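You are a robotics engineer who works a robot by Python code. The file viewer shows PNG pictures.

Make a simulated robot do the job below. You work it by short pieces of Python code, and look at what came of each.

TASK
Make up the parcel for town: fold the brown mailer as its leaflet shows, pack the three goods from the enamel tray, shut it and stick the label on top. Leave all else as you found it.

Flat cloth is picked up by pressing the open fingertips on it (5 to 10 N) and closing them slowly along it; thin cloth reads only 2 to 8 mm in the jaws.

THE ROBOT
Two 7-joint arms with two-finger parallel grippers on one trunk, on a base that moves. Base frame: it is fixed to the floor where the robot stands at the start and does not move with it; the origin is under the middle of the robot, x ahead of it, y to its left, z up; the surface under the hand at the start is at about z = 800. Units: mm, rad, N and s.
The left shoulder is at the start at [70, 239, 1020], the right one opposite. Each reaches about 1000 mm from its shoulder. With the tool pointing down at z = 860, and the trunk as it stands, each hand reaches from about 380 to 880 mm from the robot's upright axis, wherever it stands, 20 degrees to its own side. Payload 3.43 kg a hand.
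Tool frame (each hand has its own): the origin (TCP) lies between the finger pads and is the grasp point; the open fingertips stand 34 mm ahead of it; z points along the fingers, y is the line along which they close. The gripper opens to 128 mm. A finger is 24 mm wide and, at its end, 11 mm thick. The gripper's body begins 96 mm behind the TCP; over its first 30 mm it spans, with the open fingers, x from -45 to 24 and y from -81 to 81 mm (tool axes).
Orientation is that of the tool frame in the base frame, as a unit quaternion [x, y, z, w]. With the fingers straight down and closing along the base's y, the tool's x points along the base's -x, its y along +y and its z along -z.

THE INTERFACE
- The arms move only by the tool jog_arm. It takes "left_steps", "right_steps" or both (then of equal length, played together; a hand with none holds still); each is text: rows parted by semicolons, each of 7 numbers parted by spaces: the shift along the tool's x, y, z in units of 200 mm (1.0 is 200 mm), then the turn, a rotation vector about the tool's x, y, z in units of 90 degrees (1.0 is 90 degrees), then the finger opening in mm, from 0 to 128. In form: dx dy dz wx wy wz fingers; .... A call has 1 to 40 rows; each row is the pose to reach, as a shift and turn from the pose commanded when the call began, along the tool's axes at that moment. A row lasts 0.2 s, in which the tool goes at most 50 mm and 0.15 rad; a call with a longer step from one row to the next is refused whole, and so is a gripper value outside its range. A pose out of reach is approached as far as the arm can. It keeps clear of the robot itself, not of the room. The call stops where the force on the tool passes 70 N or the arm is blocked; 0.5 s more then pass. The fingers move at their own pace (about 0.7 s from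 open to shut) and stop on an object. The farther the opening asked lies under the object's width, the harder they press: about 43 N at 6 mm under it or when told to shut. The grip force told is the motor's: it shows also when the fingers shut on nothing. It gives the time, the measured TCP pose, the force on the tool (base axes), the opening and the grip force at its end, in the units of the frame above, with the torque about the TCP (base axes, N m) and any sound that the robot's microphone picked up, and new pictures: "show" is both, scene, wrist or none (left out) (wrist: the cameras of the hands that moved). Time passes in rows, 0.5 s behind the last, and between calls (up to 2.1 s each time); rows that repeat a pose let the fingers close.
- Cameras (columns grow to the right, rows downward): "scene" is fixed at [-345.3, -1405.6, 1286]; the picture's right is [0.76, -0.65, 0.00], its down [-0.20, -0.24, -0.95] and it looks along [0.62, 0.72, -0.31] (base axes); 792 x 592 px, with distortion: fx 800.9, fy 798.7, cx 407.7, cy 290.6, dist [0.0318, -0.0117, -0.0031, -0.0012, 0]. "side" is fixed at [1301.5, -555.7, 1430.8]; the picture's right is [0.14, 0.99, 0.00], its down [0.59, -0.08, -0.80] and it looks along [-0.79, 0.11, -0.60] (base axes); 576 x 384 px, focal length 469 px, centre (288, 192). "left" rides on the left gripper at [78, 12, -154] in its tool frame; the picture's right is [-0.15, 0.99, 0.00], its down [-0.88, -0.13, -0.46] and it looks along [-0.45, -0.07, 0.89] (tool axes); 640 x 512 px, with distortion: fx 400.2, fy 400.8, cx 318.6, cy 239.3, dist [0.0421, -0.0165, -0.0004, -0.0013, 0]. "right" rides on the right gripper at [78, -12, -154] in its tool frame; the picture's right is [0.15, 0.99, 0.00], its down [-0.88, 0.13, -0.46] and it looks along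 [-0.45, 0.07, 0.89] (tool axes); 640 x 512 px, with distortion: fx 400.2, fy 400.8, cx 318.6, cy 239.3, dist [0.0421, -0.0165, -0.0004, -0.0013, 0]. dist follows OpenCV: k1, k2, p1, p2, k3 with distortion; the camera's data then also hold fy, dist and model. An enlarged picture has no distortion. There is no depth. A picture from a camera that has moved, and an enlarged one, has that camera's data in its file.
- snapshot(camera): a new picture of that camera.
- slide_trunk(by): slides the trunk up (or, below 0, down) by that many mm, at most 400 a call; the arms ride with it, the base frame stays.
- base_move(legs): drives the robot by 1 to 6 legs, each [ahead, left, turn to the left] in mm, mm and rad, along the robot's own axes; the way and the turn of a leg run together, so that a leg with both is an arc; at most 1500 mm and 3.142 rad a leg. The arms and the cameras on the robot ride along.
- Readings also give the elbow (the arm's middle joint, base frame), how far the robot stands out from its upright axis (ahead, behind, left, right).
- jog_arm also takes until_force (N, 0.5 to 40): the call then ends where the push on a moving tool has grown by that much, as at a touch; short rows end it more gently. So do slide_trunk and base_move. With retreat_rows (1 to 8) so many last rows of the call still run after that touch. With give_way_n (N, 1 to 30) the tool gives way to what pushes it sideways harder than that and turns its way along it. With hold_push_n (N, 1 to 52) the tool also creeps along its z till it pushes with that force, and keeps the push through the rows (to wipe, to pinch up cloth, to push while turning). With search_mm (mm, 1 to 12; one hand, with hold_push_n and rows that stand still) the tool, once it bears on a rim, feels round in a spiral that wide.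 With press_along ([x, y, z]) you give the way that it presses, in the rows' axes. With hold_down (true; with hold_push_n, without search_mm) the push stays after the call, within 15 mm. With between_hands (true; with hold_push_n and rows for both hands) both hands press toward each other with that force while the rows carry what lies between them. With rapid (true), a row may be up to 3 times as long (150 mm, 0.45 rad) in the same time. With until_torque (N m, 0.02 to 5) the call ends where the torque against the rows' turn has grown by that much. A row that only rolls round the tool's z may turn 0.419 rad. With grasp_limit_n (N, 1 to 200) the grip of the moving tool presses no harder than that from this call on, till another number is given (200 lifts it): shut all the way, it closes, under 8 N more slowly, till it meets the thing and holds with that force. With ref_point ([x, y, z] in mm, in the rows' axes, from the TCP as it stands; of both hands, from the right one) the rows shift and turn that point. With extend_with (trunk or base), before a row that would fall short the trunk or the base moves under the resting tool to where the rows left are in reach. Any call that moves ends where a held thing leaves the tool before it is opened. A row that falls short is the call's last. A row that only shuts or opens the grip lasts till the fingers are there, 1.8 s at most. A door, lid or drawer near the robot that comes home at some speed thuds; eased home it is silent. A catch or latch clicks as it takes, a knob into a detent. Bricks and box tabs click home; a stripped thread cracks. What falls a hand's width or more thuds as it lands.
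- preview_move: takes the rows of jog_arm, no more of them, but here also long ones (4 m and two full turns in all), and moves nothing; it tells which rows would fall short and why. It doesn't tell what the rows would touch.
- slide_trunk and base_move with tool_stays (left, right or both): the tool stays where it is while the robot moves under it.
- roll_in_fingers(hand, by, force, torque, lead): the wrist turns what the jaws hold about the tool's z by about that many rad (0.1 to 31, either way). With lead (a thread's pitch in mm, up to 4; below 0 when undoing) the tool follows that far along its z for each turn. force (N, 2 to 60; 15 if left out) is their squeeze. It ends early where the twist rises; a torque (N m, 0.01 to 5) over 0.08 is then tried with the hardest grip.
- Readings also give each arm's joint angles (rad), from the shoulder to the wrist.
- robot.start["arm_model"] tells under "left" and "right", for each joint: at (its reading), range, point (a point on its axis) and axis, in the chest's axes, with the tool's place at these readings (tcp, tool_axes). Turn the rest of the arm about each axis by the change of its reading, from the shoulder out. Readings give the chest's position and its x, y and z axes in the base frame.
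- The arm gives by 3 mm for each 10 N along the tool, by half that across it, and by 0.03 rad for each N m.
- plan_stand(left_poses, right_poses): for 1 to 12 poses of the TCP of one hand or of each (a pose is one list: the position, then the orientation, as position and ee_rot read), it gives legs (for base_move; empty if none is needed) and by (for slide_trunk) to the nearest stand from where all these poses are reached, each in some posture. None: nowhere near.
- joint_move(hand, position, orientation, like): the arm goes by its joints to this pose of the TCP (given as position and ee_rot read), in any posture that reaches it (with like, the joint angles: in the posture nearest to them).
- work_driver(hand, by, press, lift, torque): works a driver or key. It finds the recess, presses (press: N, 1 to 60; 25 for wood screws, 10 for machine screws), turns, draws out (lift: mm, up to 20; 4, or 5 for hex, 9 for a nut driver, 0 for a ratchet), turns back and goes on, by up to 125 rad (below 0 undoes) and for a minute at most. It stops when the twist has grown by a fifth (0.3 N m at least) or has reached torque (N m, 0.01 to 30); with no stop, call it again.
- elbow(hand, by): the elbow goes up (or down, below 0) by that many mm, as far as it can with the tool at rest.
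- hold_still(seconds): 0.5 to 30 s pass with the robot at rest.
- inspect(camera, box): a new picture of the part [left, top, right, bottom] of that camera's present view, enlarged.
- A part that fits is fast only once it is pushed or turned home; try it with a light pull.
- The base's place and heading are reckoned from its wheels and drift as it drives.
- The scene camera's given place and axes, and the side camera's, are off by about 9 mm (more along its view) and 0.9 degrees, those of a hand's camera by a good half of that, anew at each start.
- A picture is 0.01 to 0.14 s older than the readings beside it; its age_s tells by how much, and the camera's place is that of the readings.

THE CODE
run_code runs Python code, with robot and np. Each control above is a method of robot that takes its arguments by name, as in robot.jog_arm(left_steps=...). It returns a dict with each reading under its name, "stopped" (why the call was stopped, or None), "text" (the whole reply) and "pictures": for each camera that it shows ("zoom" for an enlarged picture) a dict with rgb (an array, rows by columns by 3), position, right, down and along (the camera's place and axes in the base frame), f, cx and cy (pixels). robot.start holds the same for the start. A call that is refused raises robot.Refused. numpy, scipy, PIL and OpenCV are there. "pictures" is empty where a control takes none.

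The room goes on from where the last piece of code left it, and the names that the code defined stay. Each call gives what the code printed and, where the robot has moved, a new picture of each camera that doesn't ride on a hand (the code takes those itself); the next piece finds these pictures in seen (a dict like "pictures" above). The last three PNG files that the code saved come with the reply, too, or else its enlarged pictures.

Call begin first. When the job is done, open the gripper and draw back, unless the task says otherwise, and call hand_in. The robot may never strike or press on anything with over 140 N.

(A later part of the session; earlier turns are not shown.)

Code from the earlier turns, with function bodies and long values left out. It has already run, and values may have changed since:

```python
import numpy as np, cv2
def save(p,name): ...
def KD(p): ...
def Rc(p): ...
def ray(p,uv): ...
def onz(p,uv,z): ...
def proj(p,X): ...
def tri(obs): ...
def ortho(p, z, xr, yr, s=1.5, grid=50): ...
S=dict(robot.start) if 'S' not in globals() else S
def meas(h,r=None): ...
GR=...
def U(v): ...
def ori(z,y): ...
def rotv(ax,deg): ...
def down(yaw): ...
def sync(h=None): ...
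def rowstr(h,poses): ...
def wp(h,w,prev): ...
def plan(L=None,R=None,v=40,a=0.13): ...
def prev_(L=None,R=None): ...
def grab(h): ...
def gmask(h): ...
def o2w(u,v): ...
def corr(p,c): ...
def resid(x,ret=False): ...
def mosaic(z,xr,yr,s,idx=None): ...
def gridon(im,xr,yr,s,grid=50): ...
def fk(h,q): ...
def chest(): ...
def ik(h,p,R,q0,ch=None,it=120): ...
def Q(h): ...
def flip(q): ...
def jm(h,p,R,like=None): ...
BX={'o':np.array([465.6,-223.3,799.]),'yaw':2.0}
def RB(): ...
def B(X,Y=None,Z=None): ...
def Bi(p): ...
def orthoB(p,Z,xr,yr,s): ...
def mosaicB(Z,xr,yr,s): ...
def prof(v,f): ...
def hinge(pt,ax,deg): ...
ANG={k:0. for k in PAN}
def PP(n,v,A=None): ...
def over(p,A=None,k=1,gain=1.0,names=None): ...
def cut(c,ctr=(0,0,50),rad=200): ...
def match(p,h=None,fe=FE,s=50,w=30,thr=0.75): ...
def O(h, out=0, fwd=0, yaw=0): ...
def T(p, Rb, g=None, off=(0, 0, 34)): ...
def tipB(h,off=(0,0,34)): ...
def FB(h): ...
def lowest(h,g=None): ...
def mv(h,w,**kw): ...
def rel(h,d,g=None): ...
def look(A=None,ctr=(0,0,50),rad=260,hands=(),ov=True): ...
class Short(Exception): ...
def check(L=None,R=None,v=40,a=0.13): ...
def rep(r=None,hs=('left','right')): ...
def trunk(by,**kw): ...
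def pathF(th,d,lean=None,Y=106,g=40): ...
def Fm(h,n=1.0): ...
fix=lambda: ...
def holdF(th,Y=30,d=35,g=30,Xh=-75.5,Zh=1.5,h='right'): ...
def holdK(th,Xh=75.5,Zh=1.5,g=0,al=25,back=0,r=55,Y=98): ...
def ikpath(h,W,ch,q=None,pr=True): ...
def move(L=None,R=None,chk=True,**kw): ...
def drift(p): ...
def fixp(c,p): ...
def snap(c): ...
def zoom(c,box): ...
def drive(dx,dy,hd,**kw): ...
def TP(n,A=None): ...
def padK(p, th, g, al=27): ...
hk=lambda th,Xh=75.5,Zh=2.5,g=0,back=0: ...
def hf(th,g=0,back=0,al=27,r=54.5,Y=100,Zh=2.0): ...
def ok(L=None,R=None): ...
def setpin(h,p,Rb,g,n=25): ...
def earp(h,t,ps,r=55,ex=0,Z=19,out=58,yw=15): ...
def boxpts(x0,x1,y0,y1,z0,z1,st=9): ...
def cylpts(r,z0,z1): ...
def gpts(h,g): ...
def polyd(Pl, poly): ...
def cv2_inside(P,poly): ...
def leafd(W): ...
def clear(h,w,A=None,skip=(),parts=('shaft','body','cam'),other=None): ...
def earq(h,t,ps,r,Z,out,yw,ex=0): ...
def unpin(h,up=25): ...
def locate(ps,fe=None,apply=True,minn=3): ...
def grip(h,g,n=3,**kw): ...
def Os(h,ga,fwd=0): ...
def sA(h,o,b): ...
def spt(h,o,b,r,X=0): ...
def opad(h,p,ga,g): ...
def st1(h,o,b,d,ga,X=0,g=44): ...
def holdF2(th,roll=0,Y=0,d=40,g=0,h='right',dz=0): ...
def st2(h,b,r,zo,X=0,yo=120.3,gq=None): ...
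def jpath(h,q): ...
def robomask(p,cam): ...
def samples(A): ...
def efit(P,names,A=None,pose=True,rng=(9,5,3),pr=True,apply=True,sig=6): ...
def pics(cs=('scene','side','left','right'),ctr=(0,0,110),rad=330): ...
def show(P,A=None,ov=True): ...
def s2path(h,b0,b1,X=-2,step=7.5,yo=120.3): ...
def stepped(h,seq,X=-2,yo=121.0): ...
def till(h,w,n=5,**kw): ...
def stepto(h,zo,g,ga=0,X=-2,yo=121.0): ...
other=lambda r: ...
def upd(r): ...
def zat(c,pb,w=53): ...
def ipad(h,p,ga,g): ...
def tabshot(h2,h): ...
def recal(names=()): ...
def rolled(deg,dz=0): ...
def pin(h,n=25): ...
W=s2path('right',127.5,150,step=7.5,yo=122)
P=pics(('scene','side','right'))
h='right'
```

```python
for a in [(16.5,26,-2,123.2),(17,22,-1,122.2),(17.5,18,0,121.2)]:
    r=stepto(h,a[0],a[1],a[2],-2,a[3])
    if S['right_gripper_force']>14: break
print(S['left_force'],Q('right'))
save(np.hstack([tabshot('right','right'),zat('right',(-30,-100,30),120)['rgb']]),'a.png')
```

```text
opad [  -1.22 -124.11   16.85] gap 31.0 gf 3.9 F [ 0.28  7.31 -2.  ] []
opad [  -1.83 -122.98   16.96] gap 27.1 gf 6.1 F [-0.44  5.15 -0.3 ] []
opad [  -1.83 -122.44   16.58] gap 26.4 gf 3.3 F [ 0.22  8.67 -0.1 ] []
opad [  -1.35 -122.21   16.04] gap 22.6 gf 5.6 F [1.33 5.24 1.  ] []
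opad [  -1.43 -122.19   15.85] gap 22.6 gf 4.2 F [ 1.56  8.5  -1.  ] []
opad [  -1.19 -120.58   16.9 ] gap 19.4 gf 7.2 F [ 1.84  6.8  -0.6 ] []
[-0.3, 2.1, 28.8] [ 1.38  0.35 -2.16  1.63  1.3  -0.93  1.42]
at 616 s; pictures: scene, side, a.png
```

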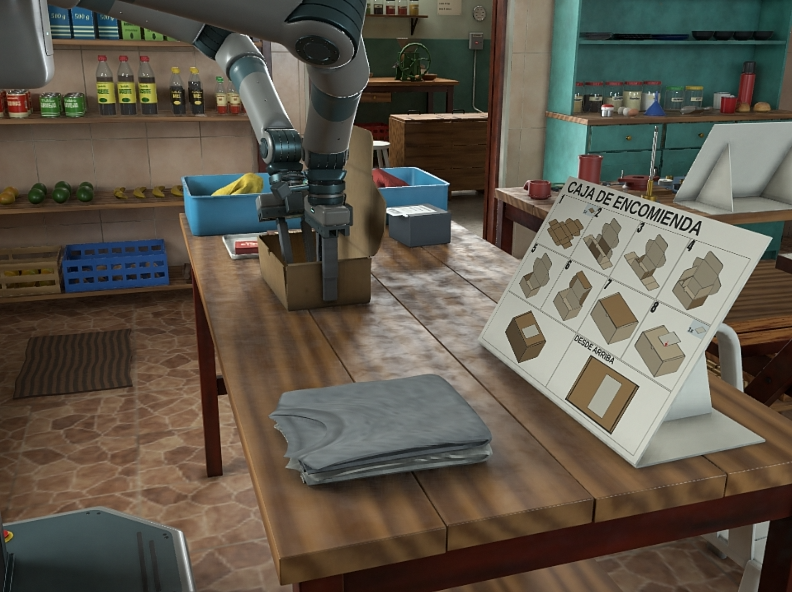

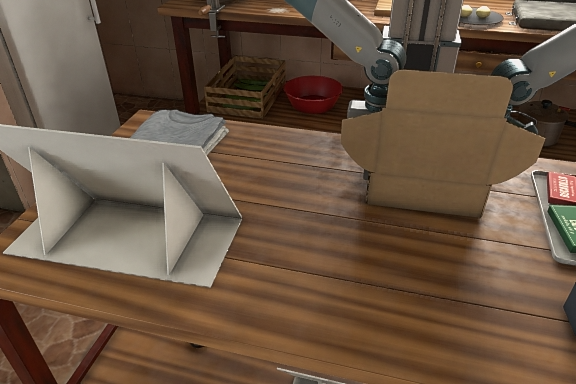

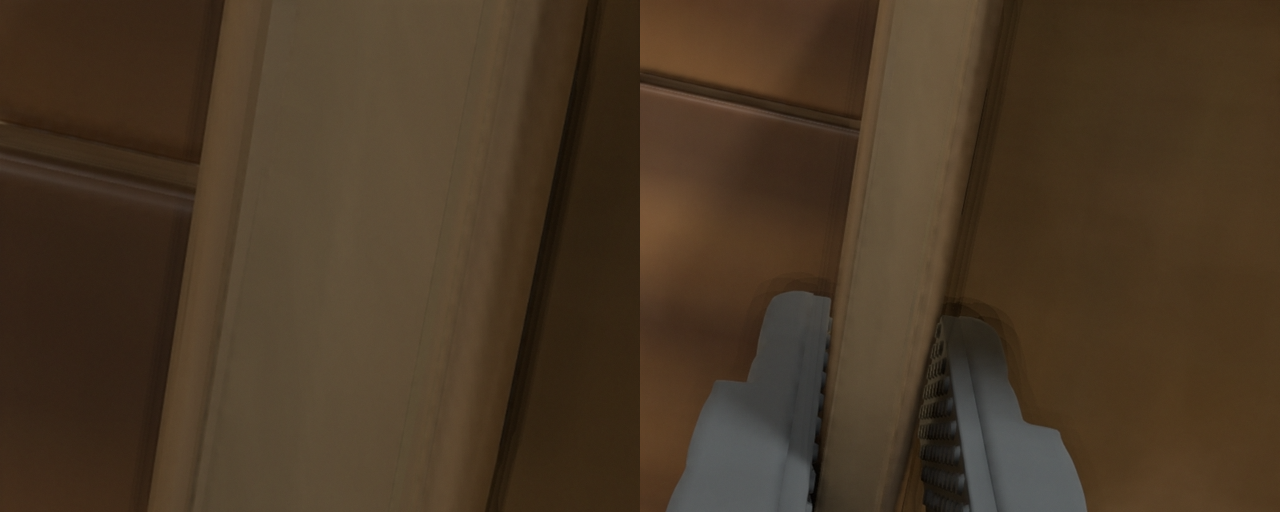

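```python
r=stepto(h,17.5,14,0,-2,120.8)
w=ipad(h,(-2,-110.3,16),-5,17)
till(h,(w[0],w[1],24),v=3,a=0.03,hold=1)
for g in (20,16.5,13.5):
    till(h,(w[0],w[1],g),v=3,hold=2)
    print('ipad',tipB(h,(0,S['right_finger_gap']/2,34)))
save(np.hstack([tabshot('right','right'),zat('right',(-30,-100,30),120)['rgb']]),'a.png')
```

```text
opad [  -1.19 -120.58   16.9 ] gap 19.4 gf 7.2 F [ 1.48  7.52 -0.3 ] []
R tip [  -0.93 -114.2    16.9 ] cmd-m [ 0.02  0.   -0.21] F [-0.09 -0.03  0.7 ] gap 17.3 gf 0.0
    ['stopped in row 2 (right hand): the held thing left the tool; the commanded pose is now the measured one']
opad [  -4.22 -120.26   18.09] gap 14.2 gf 1.1 F [-0.19 -1.55  1.2 ] []
opad [  -3.64 -129.03   19.13] gap 24.5 gf 0.0 F [ 0.8  -0.78 -0.1 ] []
opad [  -3.52 -126.37   18.94] gap 20.3 gf 0.1 F [-0.12 -0.26  0.2 ] []
ipad [  -3.47 -106.15   17.13]
opad [  -3.55 -124.73   18.71] gap 17.3 gf 4.6 F [0.2  1.24 0.7 ] []
ipad [  -3.51 -107.48   17.31]
R tip [  -2.06 -118.25   17.17] cmd-m [-0.12 -0.02  0.3 ] F [ 0.69  0.46 -1.  ] gap 16.2 gf 0.0
    ['stopped in row 2 (right hand): the held thing left the tool; the commanded pose is now the measured one']
SOUND ['heard: click, click']
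opad [  -2.05 -126.27   17.56] gap 14.3 gf 5.2 F [ 0.53 -1.19  1.4 ] ['heard: click, click']
ipad [  -1.96 -112.02   16.31]
at 623 s; pictures: scene, side, a.png
```

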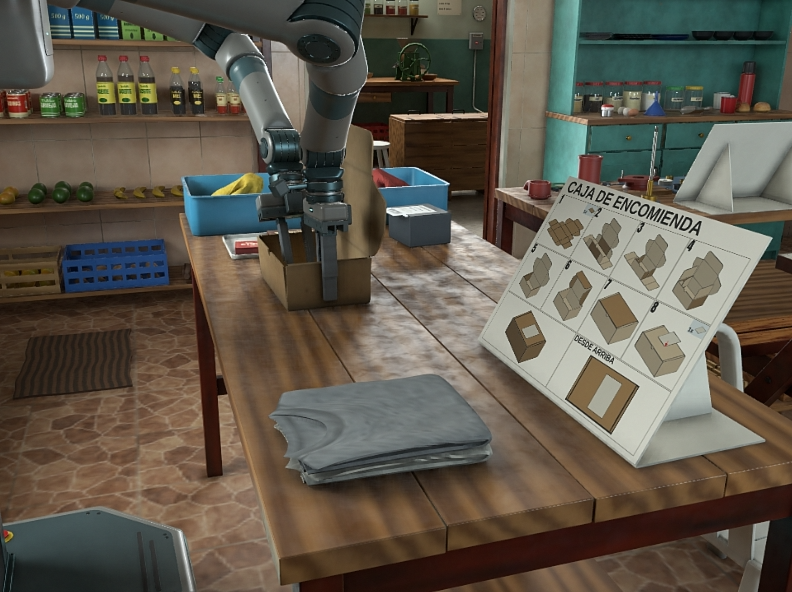

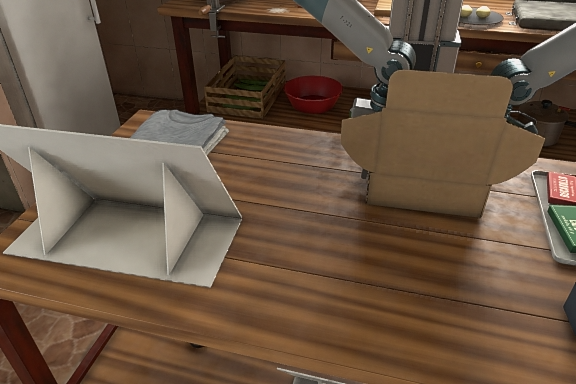

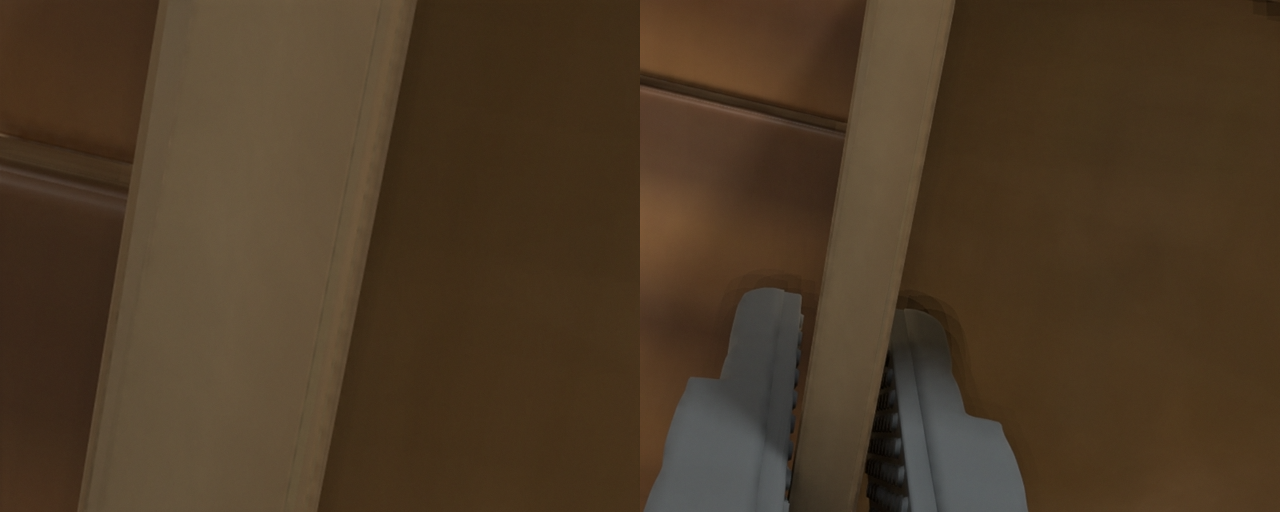

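```python
till(h,(None,None,28),hold=3)
mv(h,[T((-2,-114.5,20),Os(h,-2),28)],v=4,q=True)
mv(h,[T((-2,-114.5,105),Os(h,0),28)],v=15)
ANG.update(sA('right',89,180))
mv(h,[T((0,-107,125),Os(h,8),0)],v=15,hold=2)
P=pics();efit(P,['F','K','lid','fL','fR','oR','oL'])
show(P)
save(np.hstack([tabshot('right','right'),tabshot('right','left')]),'c.png')
```

```text
opad [  -1.71 -132.93   17.73] gap 28.6 gf 0.1 F [ 0.41 -1.45  0.3 ] []
R tip [  -4.   -114.63  104.7 ] cmd-m [ 1.81 -0.8   0.3 ] F [-0.27  1.07  0.3 ] gap 28.6 gf 0.0
R tip [  -0.72 -105.61  124.59] cmd-m [ 0.12 -1.86  0.37] F [ 0.5   0.07 -0.3 ] gap 0.0 gf 19.8
efit {'scene': 261, 'side': 159, 'left': 96, 'right': 166} pose [-0.17 -1.65 -0.38] {'F': np.float64(86.7), 'K': np.float64(86.0), 'lid': np.float64(1.7), 'fL': np.float64(-1.2), 'fR': np.float64(0.2), 'oR': np.float64(90.4), 'oL': np.float64(90.6)} res 0.72
at 628 s; pictures: scene, side, a.png, b.png, c.png
```

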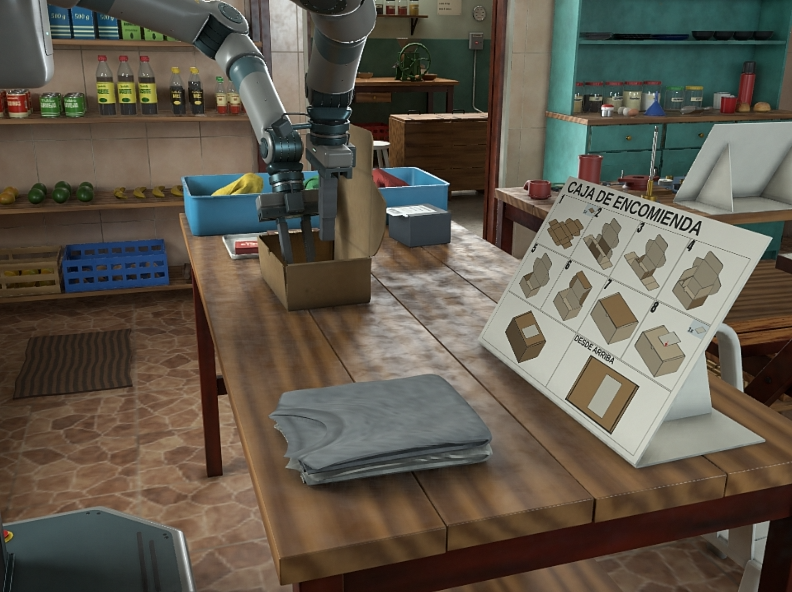

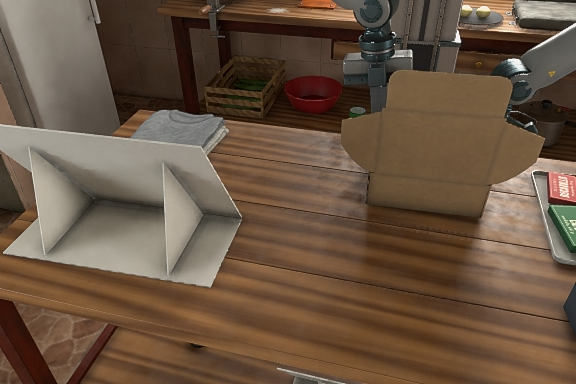

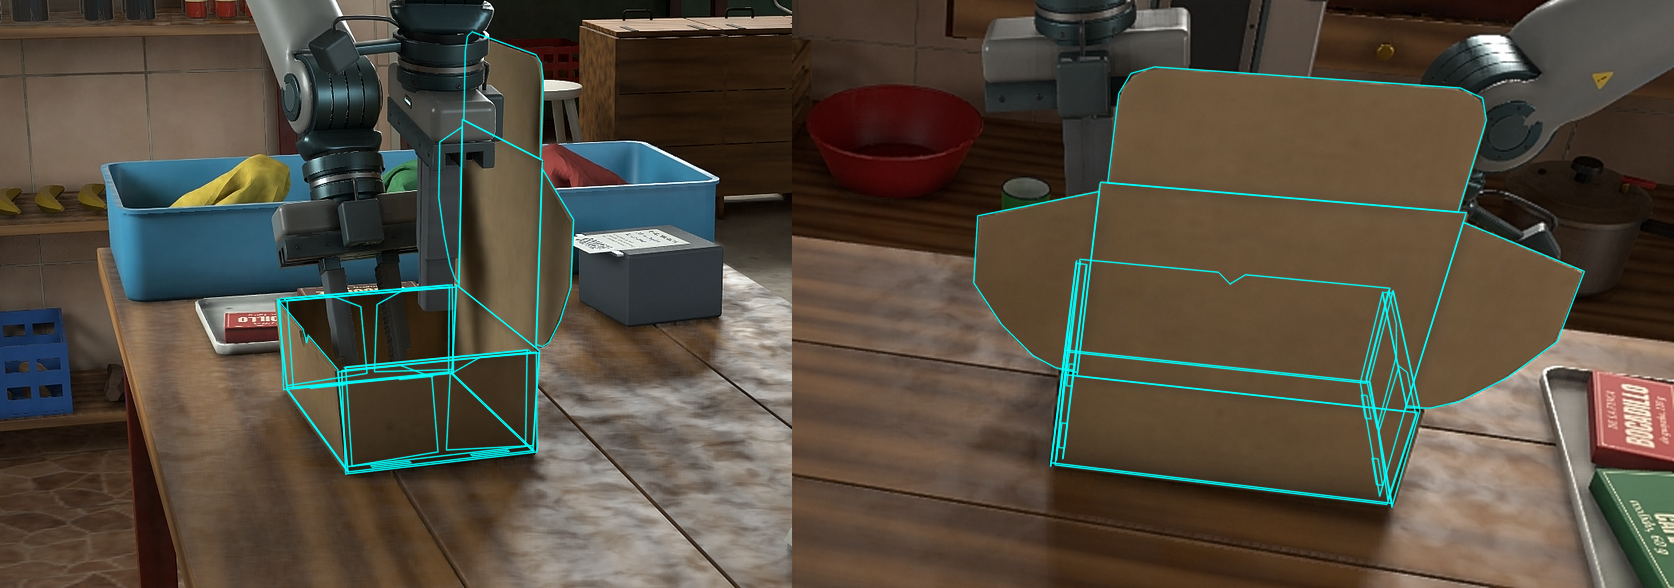

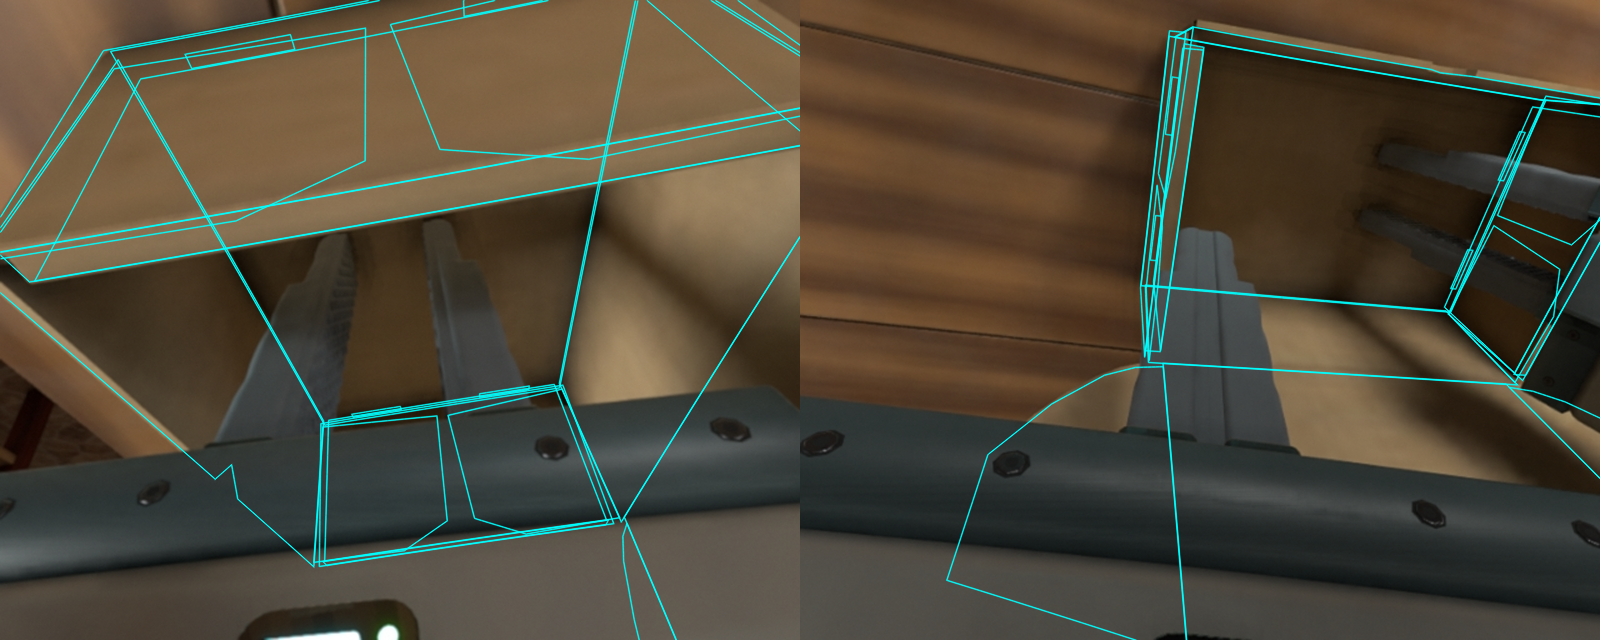

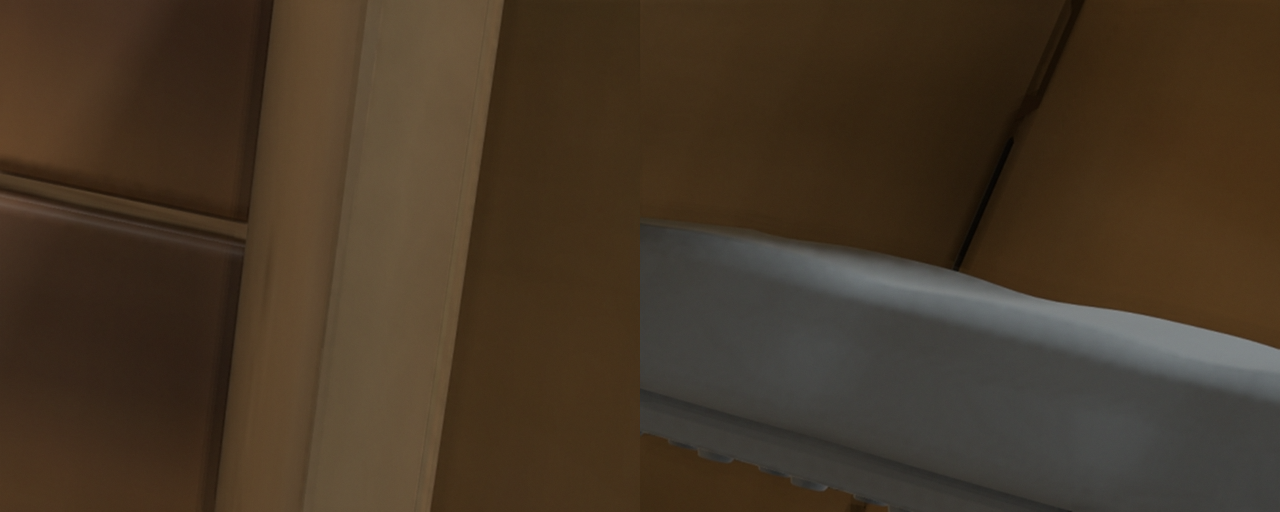

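```python
unpin('left',25)
mv('right',[T((-30,-150,190),Os('right',15),0)],q=True)
mv('left',[rel('left',(0,0,110))],v=25,q=True)
P=pics();efit(P,['F','K','lid','fL','fR','oR','oL'])
show(P,ov=False)
ims=[zat('left',(x,-111,3),30)['rgb'] for x in(-40,40)]+[zat('right',(x,111,3),30)['rgb'] for x in(-40,40)]
save(np.clip(np.vstack([np.hstack(ims[:2]),np.hstack(ims[2:])])*1.8,0,255).astype(np.uint8),'c.png')
print(Q('left'),Q('right'))
```

```text
efit {'scene': 345, 'side': 196, 'left': 129, 'right': 225} pose [ 1.14  0.72 -0.11] {'F': np.float64(85.8), 'K': np.float64(87.9), 'lid': np.float64(-0.7), 'fL': np.float64(0.1), 'fR': np.float64(-0.9), 'oR': np.float64(90.5), 'oL': np.float64(88.7)} res 0.79
[ 1.5   0.51 -2.12  1.89  1.29 -0.65 -0.12] [ 1.58  0.72 -2.02  2.03  1.43 -0.92  1.32]
at 633 s; pictures: scene, side, a.png, b.png, c.png
```

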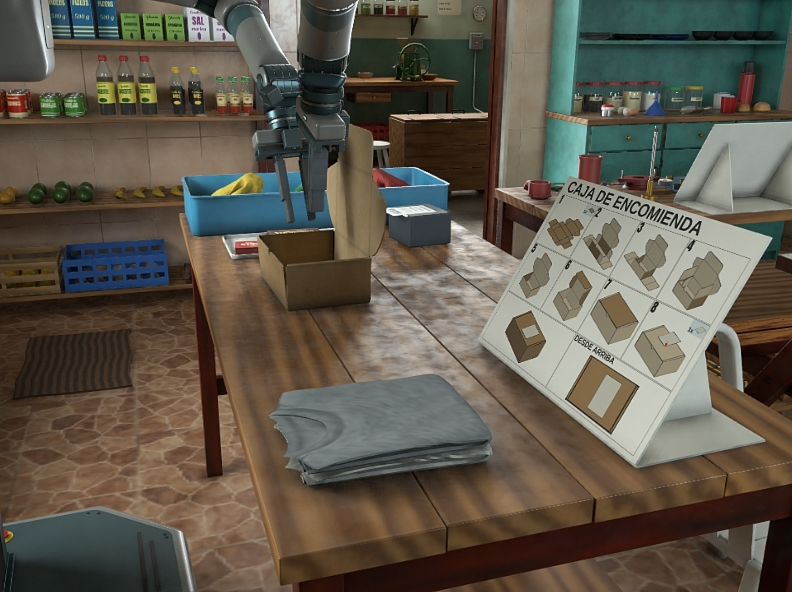

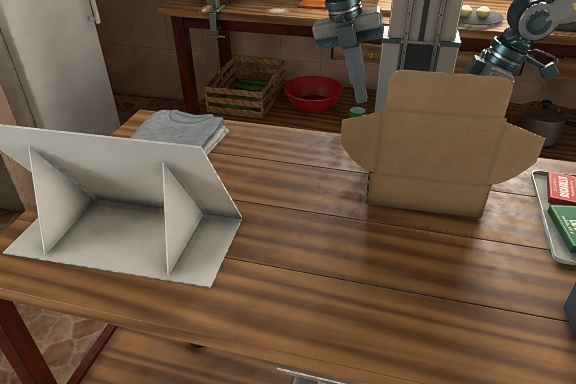

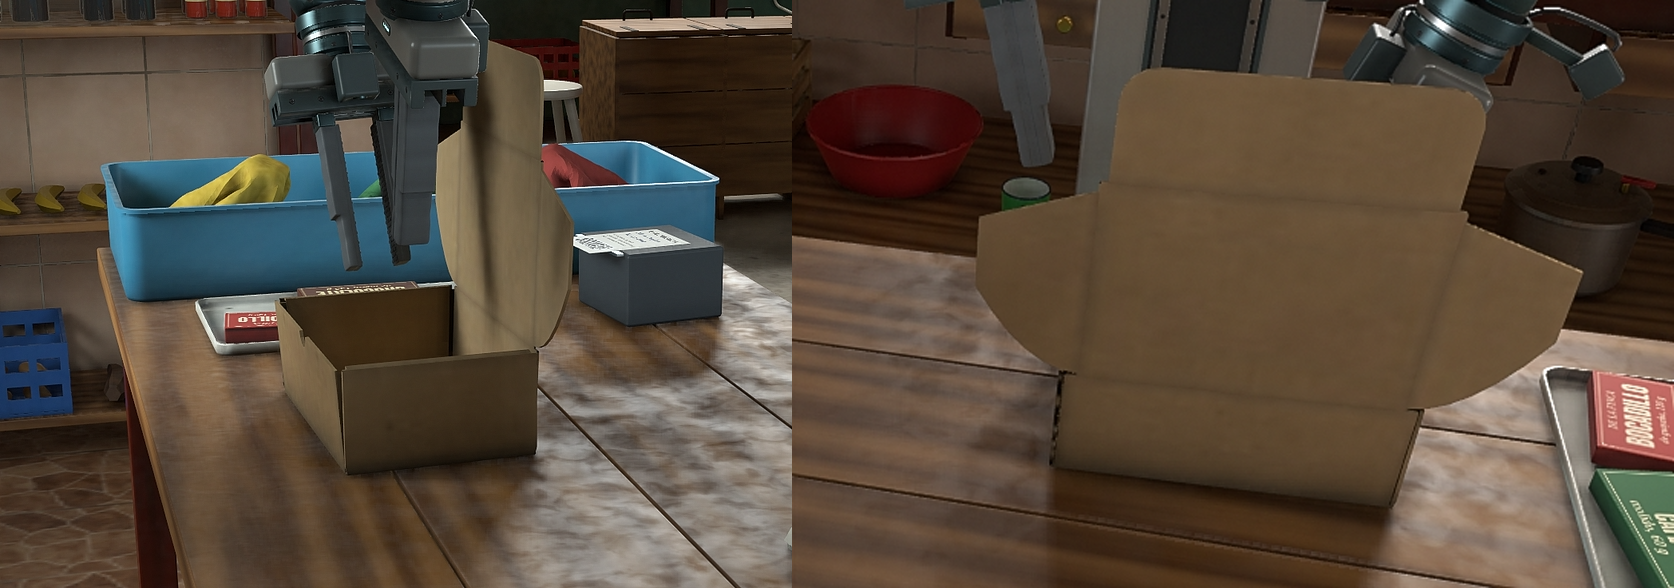

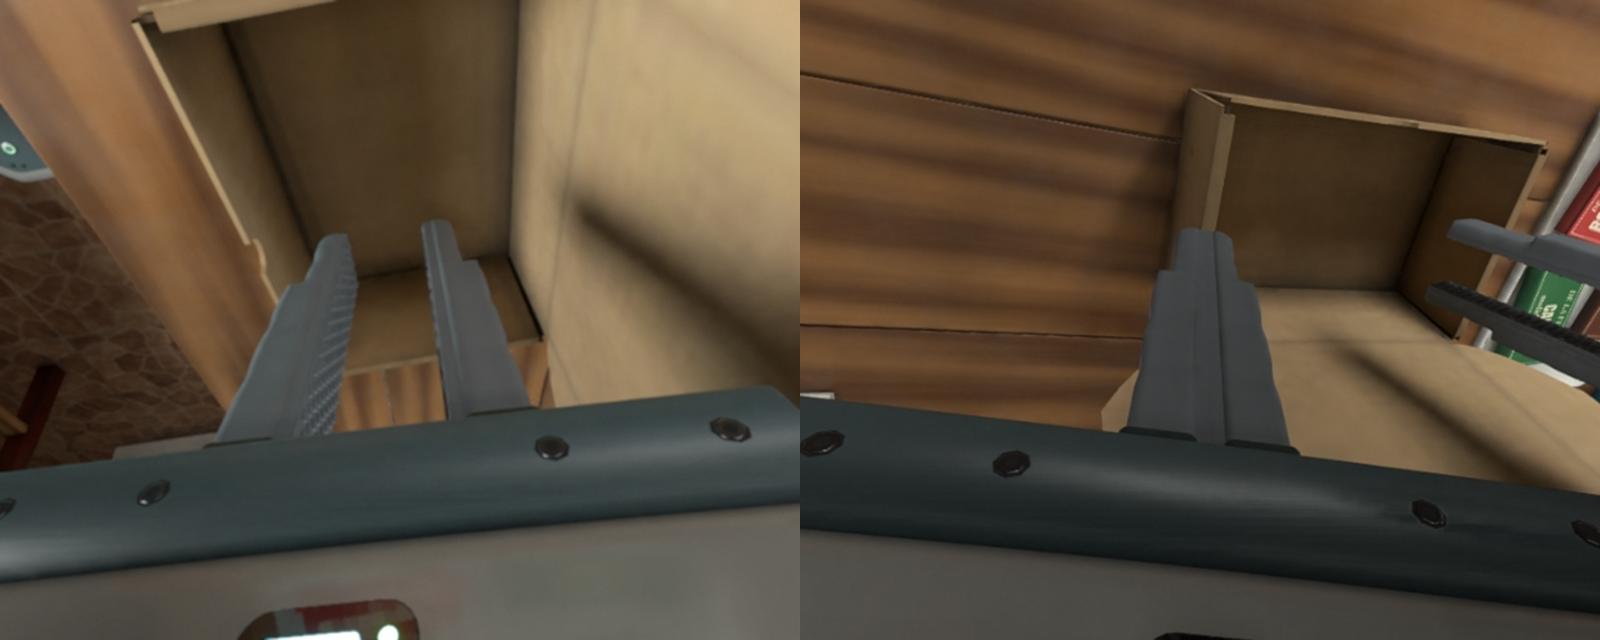

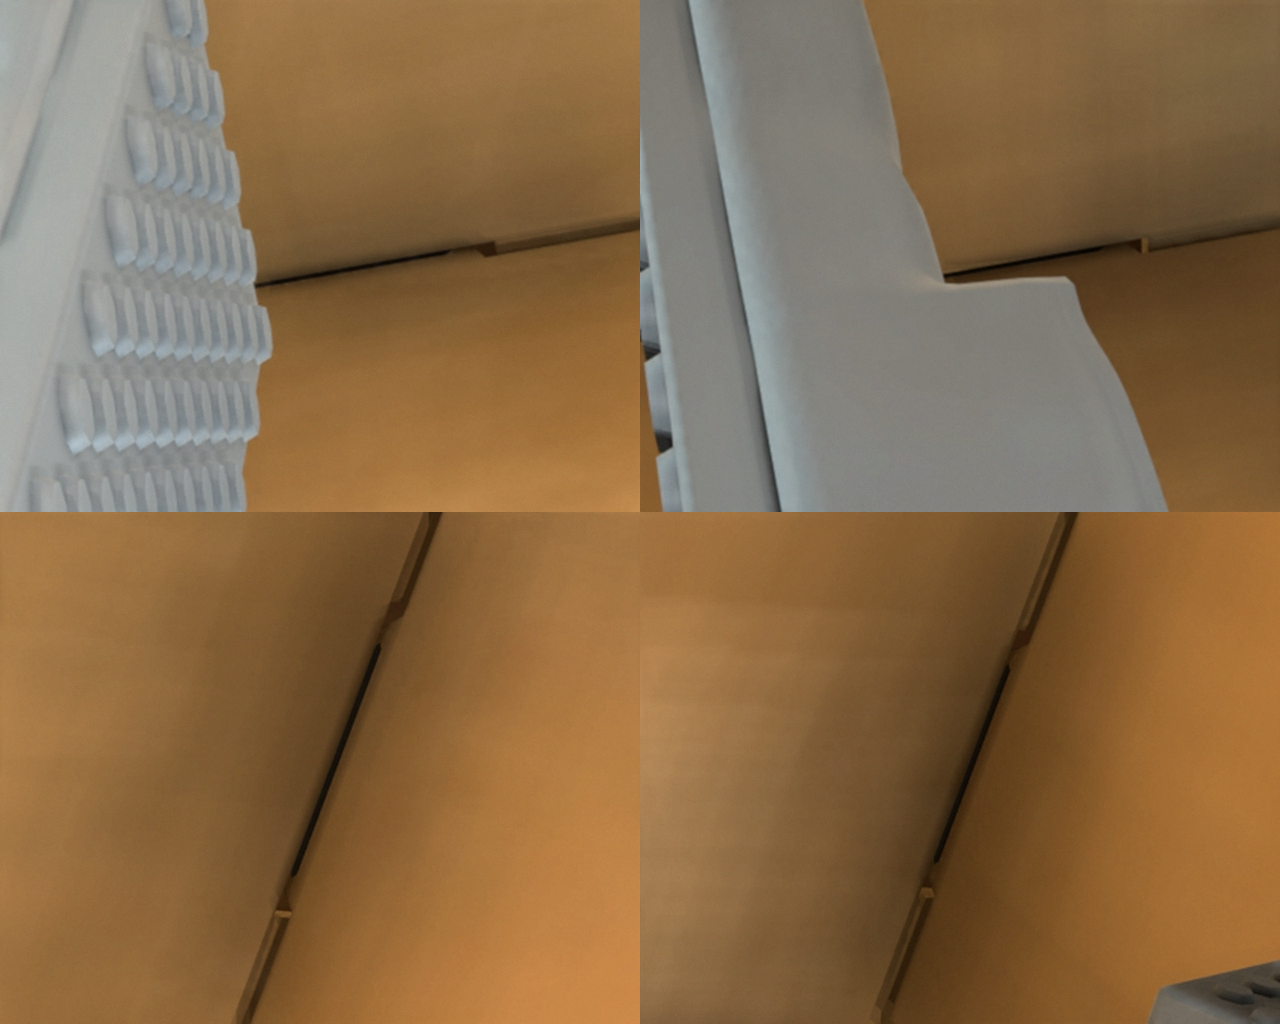

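```python
w1=T((-40,120,200),O('left',15,0),30);w2=T((-40,350,200),down(-30),100)
print(ok(L=[w1,w2]),clear('left',w1),clear('left',w2))
mv('left',[w1,w2])
pl=snap('left');T1=pl
save(cv2.resize(pl['rgb'],None,fx=2,fy=2,interpolation=cv2.INTER_CUBIC),'a.png')
z=zoom('scene',[470,165,790,475]);save(cv2.resize(z['rgb'],None,fx=1.6,fy=1.6,interpolation=cv2.INTER_CUBIC),'b.png')
print(Q('left'))
```

```text
ok body-tuck 73, shaft-fL 91, shaft-lid 91 shaft-tub 152, shaft-fL 183, body-fL 204
L tip [-37.29 349.84 197.2 ] cmd-m [-2.4   1.11  2.8 ] F [1.08 1.14 0.7 ] gap 99.8 gf 0.0
[ 1.68  1.04 -2.12  2.    1.42 -1.13  0.45]
at 637 s; pictures: scene, side, a.png, b.png
```

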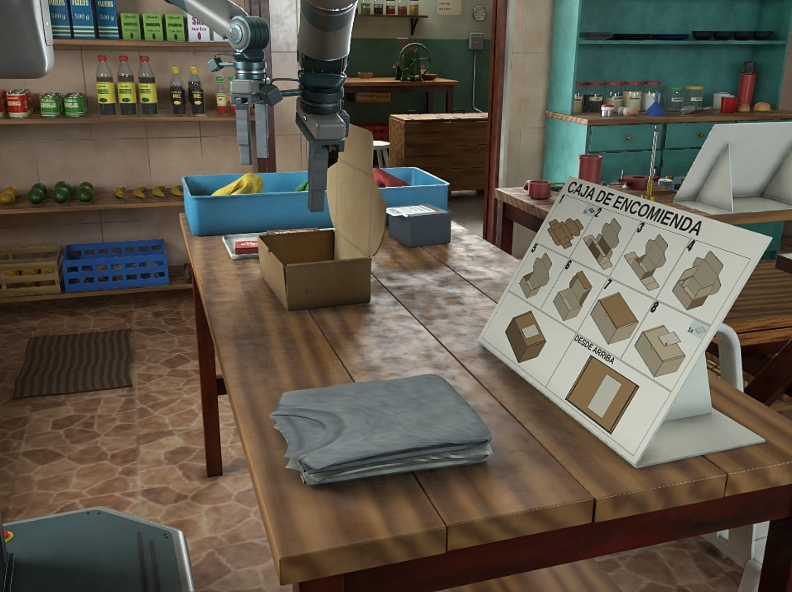

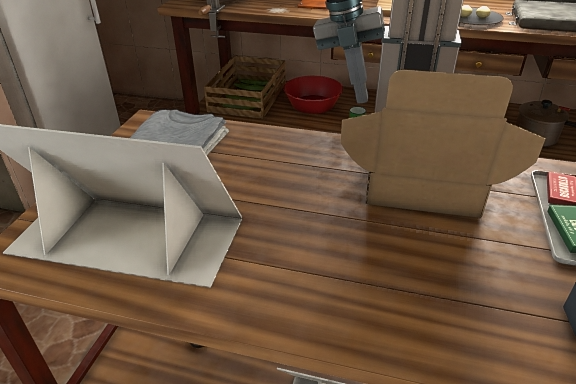

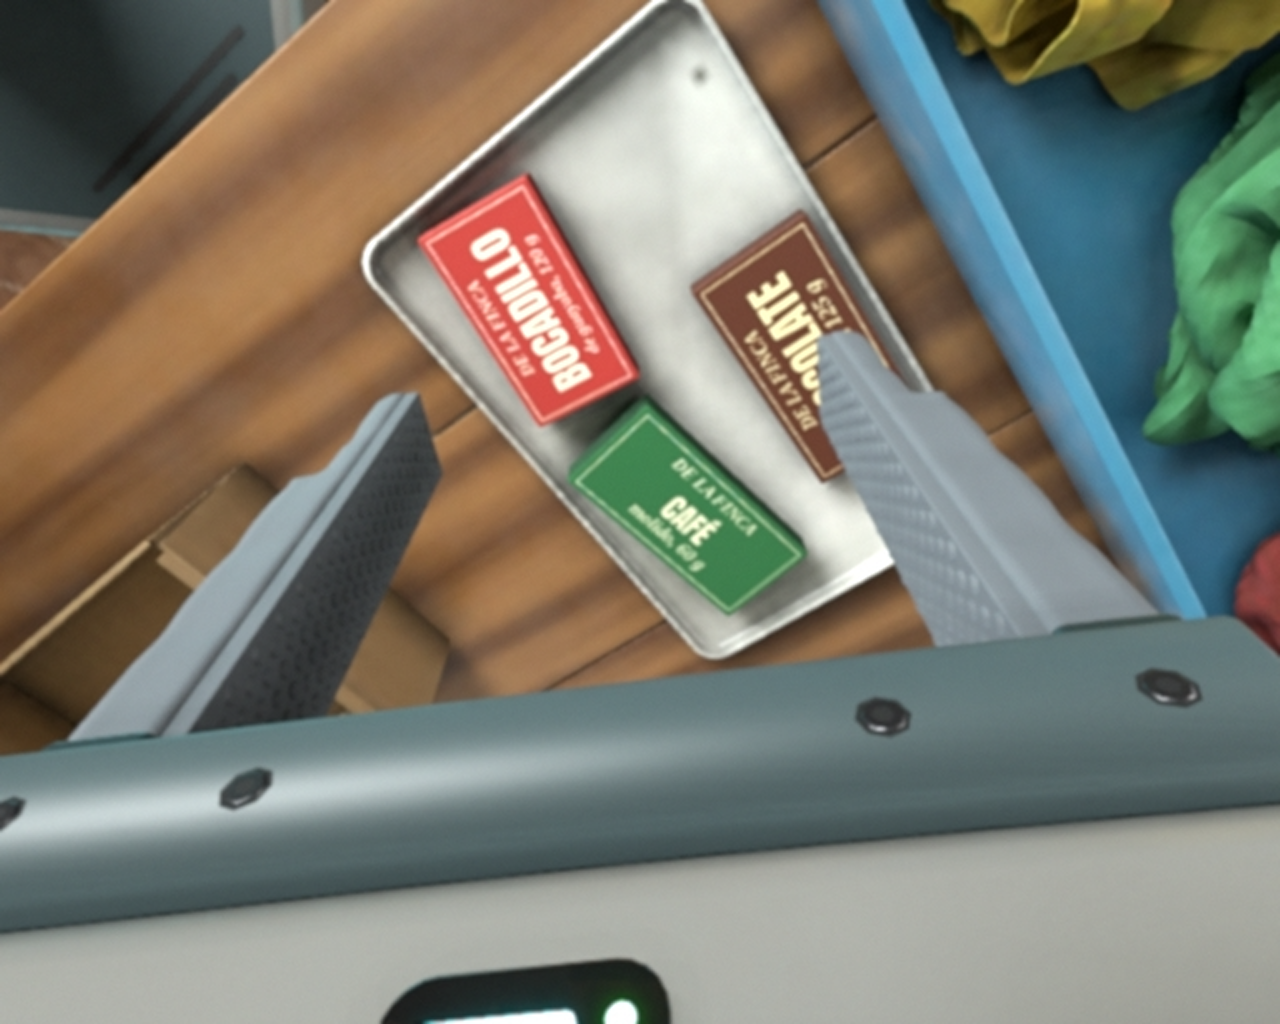

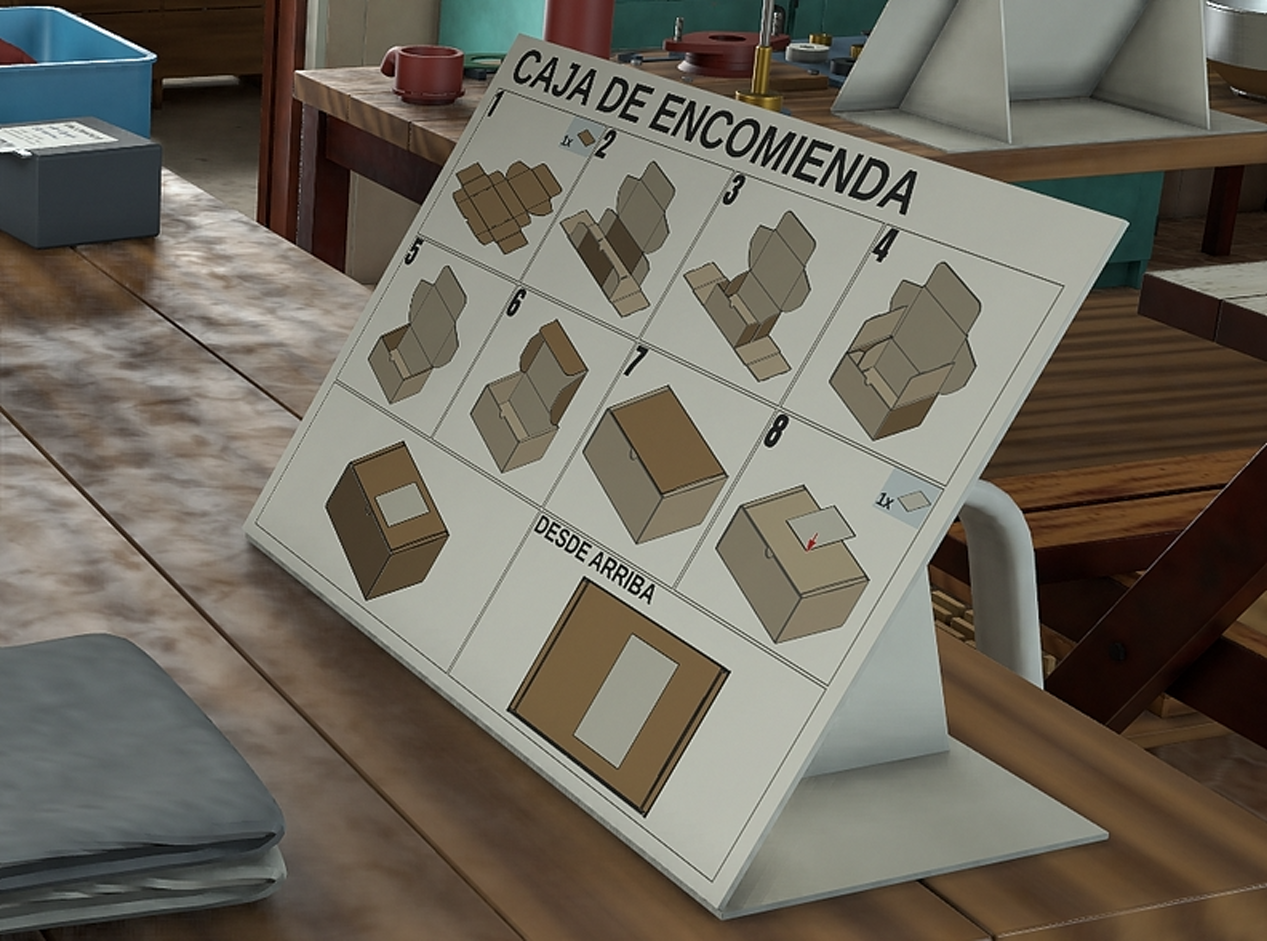

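```python
src=np.float32([(585,577),(729,669),(645,816),(507,711)]);dst=np.float32([(78,120),(78,-120),(-78,-120),(-78,120)])
Hh=cv2.getPerspectiveTransform(src,dst)
print(cv2.perspectiveTransform(np.float32([[(632,634),(679,664),(617,768),(573,737)]]),Hh))
zz=zoom('scene',[555,335,665,445]);
c4=np.array([onz(z,np.array(u)/1.6,0)*0+ray(z,np.array(u)/1.6)[1] for u in [(520,33),(1130,220),(722,908),(244,528)]])
uv=proj(zz,np.array(zz['position'])+1000*c4).astype(np.float32)
Hs=cv2.getPerspectiveTransform(uv,np.float32([(0,0),(2150,0),(2150,1540),(0,1540)])-np.float32([1000,950]))
save(cv2.warpPerspective(zz['rgb'],Hs,(1100,560),flags=cv2.INTER_CUBIC),'b.png')
w3=T((30,330,150),rotv([0,1,0],-10)@down(0),128)
print(ok(L=[w3]),clear('left',w3))
mv('left',[w3],hold=2)
T2=snap('left')
save(cv2.resize(T2['rgb'],None,fx=2,fy=2,interpolation=cv2.INTER_CUBIC),'a.png')
```

```text
[[[ 55.79  17.63]
  [ 56.43 -59.55]
  [-57.92 -56.91]
  [-59.28  17.  ]]]
ok shaft-fL 80, shaft-tub 109, body-fL 114
L tip [ 29.46 329.22 150.7 ] cmd-m [ 0.62  0.44 -0.72] F [-0.62 -0.65  0.4 ] gap 127.7 gf 0.1
at 639 s; pictures: scene, side, b.png, a.png
```

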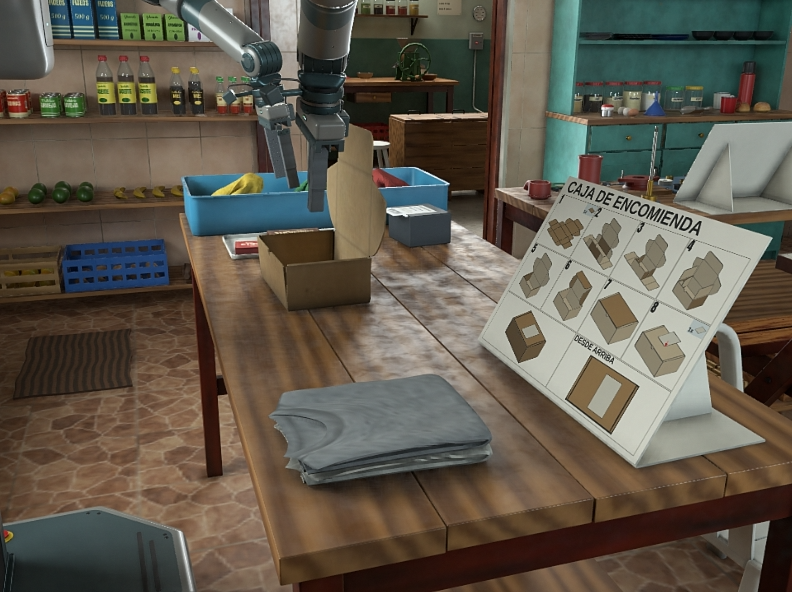

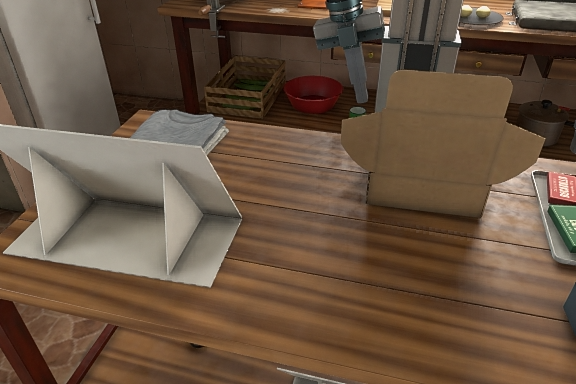

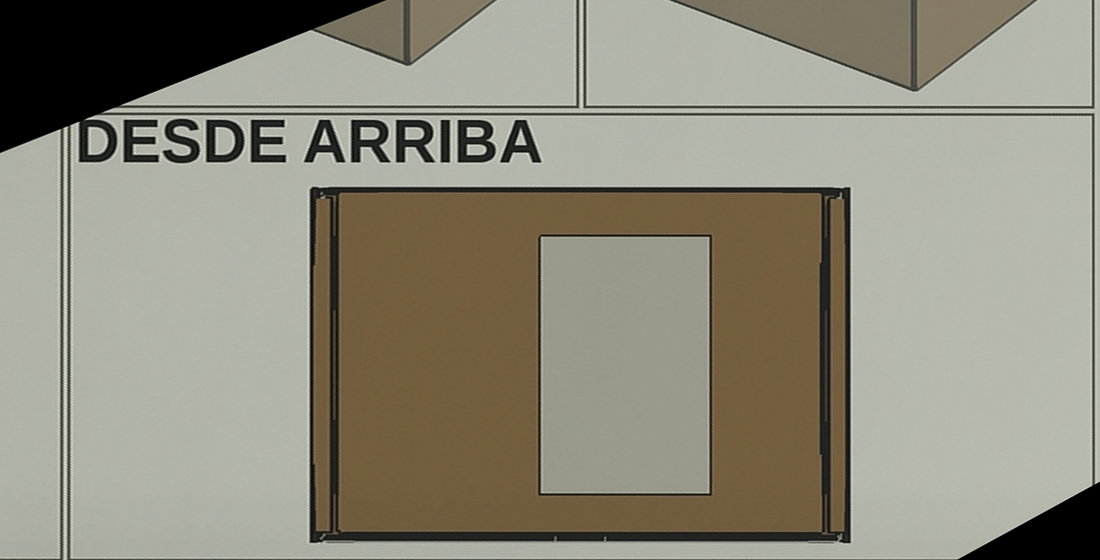

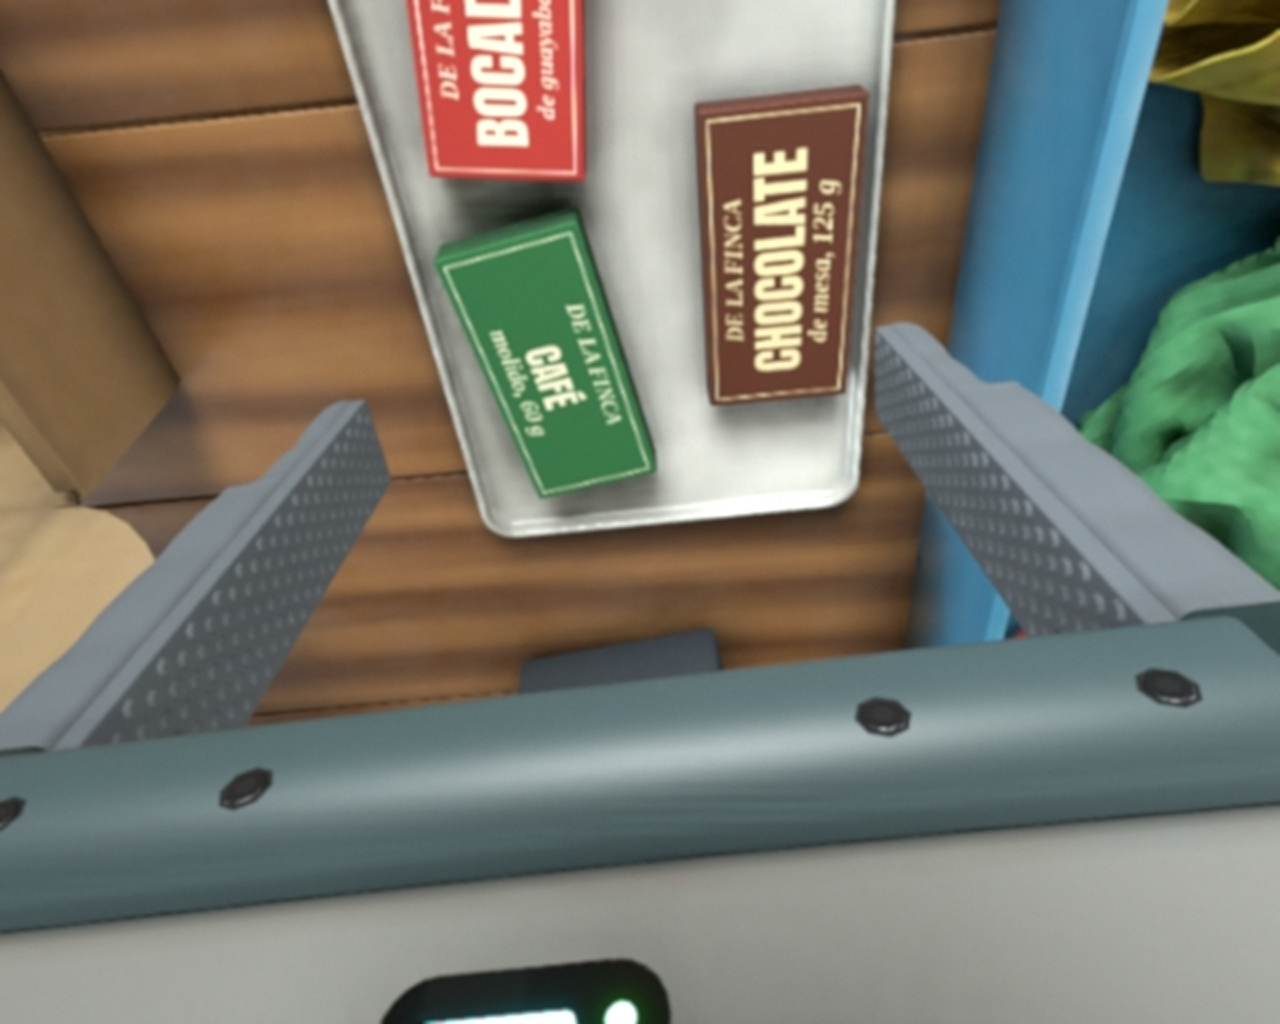

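```python
def h2(u): return (np.array(u,float)+.5)/2-.5
pairs={'r3':((638,376),(584,180)),'r4':((543,424),(431,176)),'g1':((571,478),(438,264)),'g2':((649,407),(578,222)),'g3':((805,552),(655,470)),'g4':((731,611),(542,496)),'b1':((696,296),(698,114)),'b2':((805,217),(866,96)),'b4':((826,481),(713,404))}
for k,(a,b) in pairs.items():
    X,e=tri([(T1,h2(a)),(T2,h2(b))]);print(k,Bi(X),np.round(e,1))
print(Bi(T1['position']),Bi(T2['position']))
Zs=zoom('side',[500,155,576,275]);Zc=zoom('scene',[215,215,335,275])
save(Zs['rgb'],'a.png');save(Zc['rgb'],'b.png');print(Zs['rgb'].shape,Zc['rgb'].shape)
```

```text
r3 [  5.45 321.22  37.28] [0.9 0.9]
r4 [  0.11 264.32  21.36] [0.8 0.8]
g1 [ 28.46 259.93  32.65] [0.5 0.5]
g2 [ 19.39 316.39  39.9 ] [1.5 1.5]
g3 [139.51 327.94  31.31] [0.7 0.7]
g4 [155.1 270.3  18.7] [0.5 0.5]
b1 [ -7.   363.87  30.21] [1.9 1.9]
b2 [ -4.38 421.08  30.7 ] [1.2 1.2]
b4 [117.2  358.09  18.38] [1.2 1.2]
[-93.69 402.56 391.79] [-79.36 347.53 328.16]
(384, 576, 3) (588, 792, 3)
at 639 s; pictures: a.png, b.png
```

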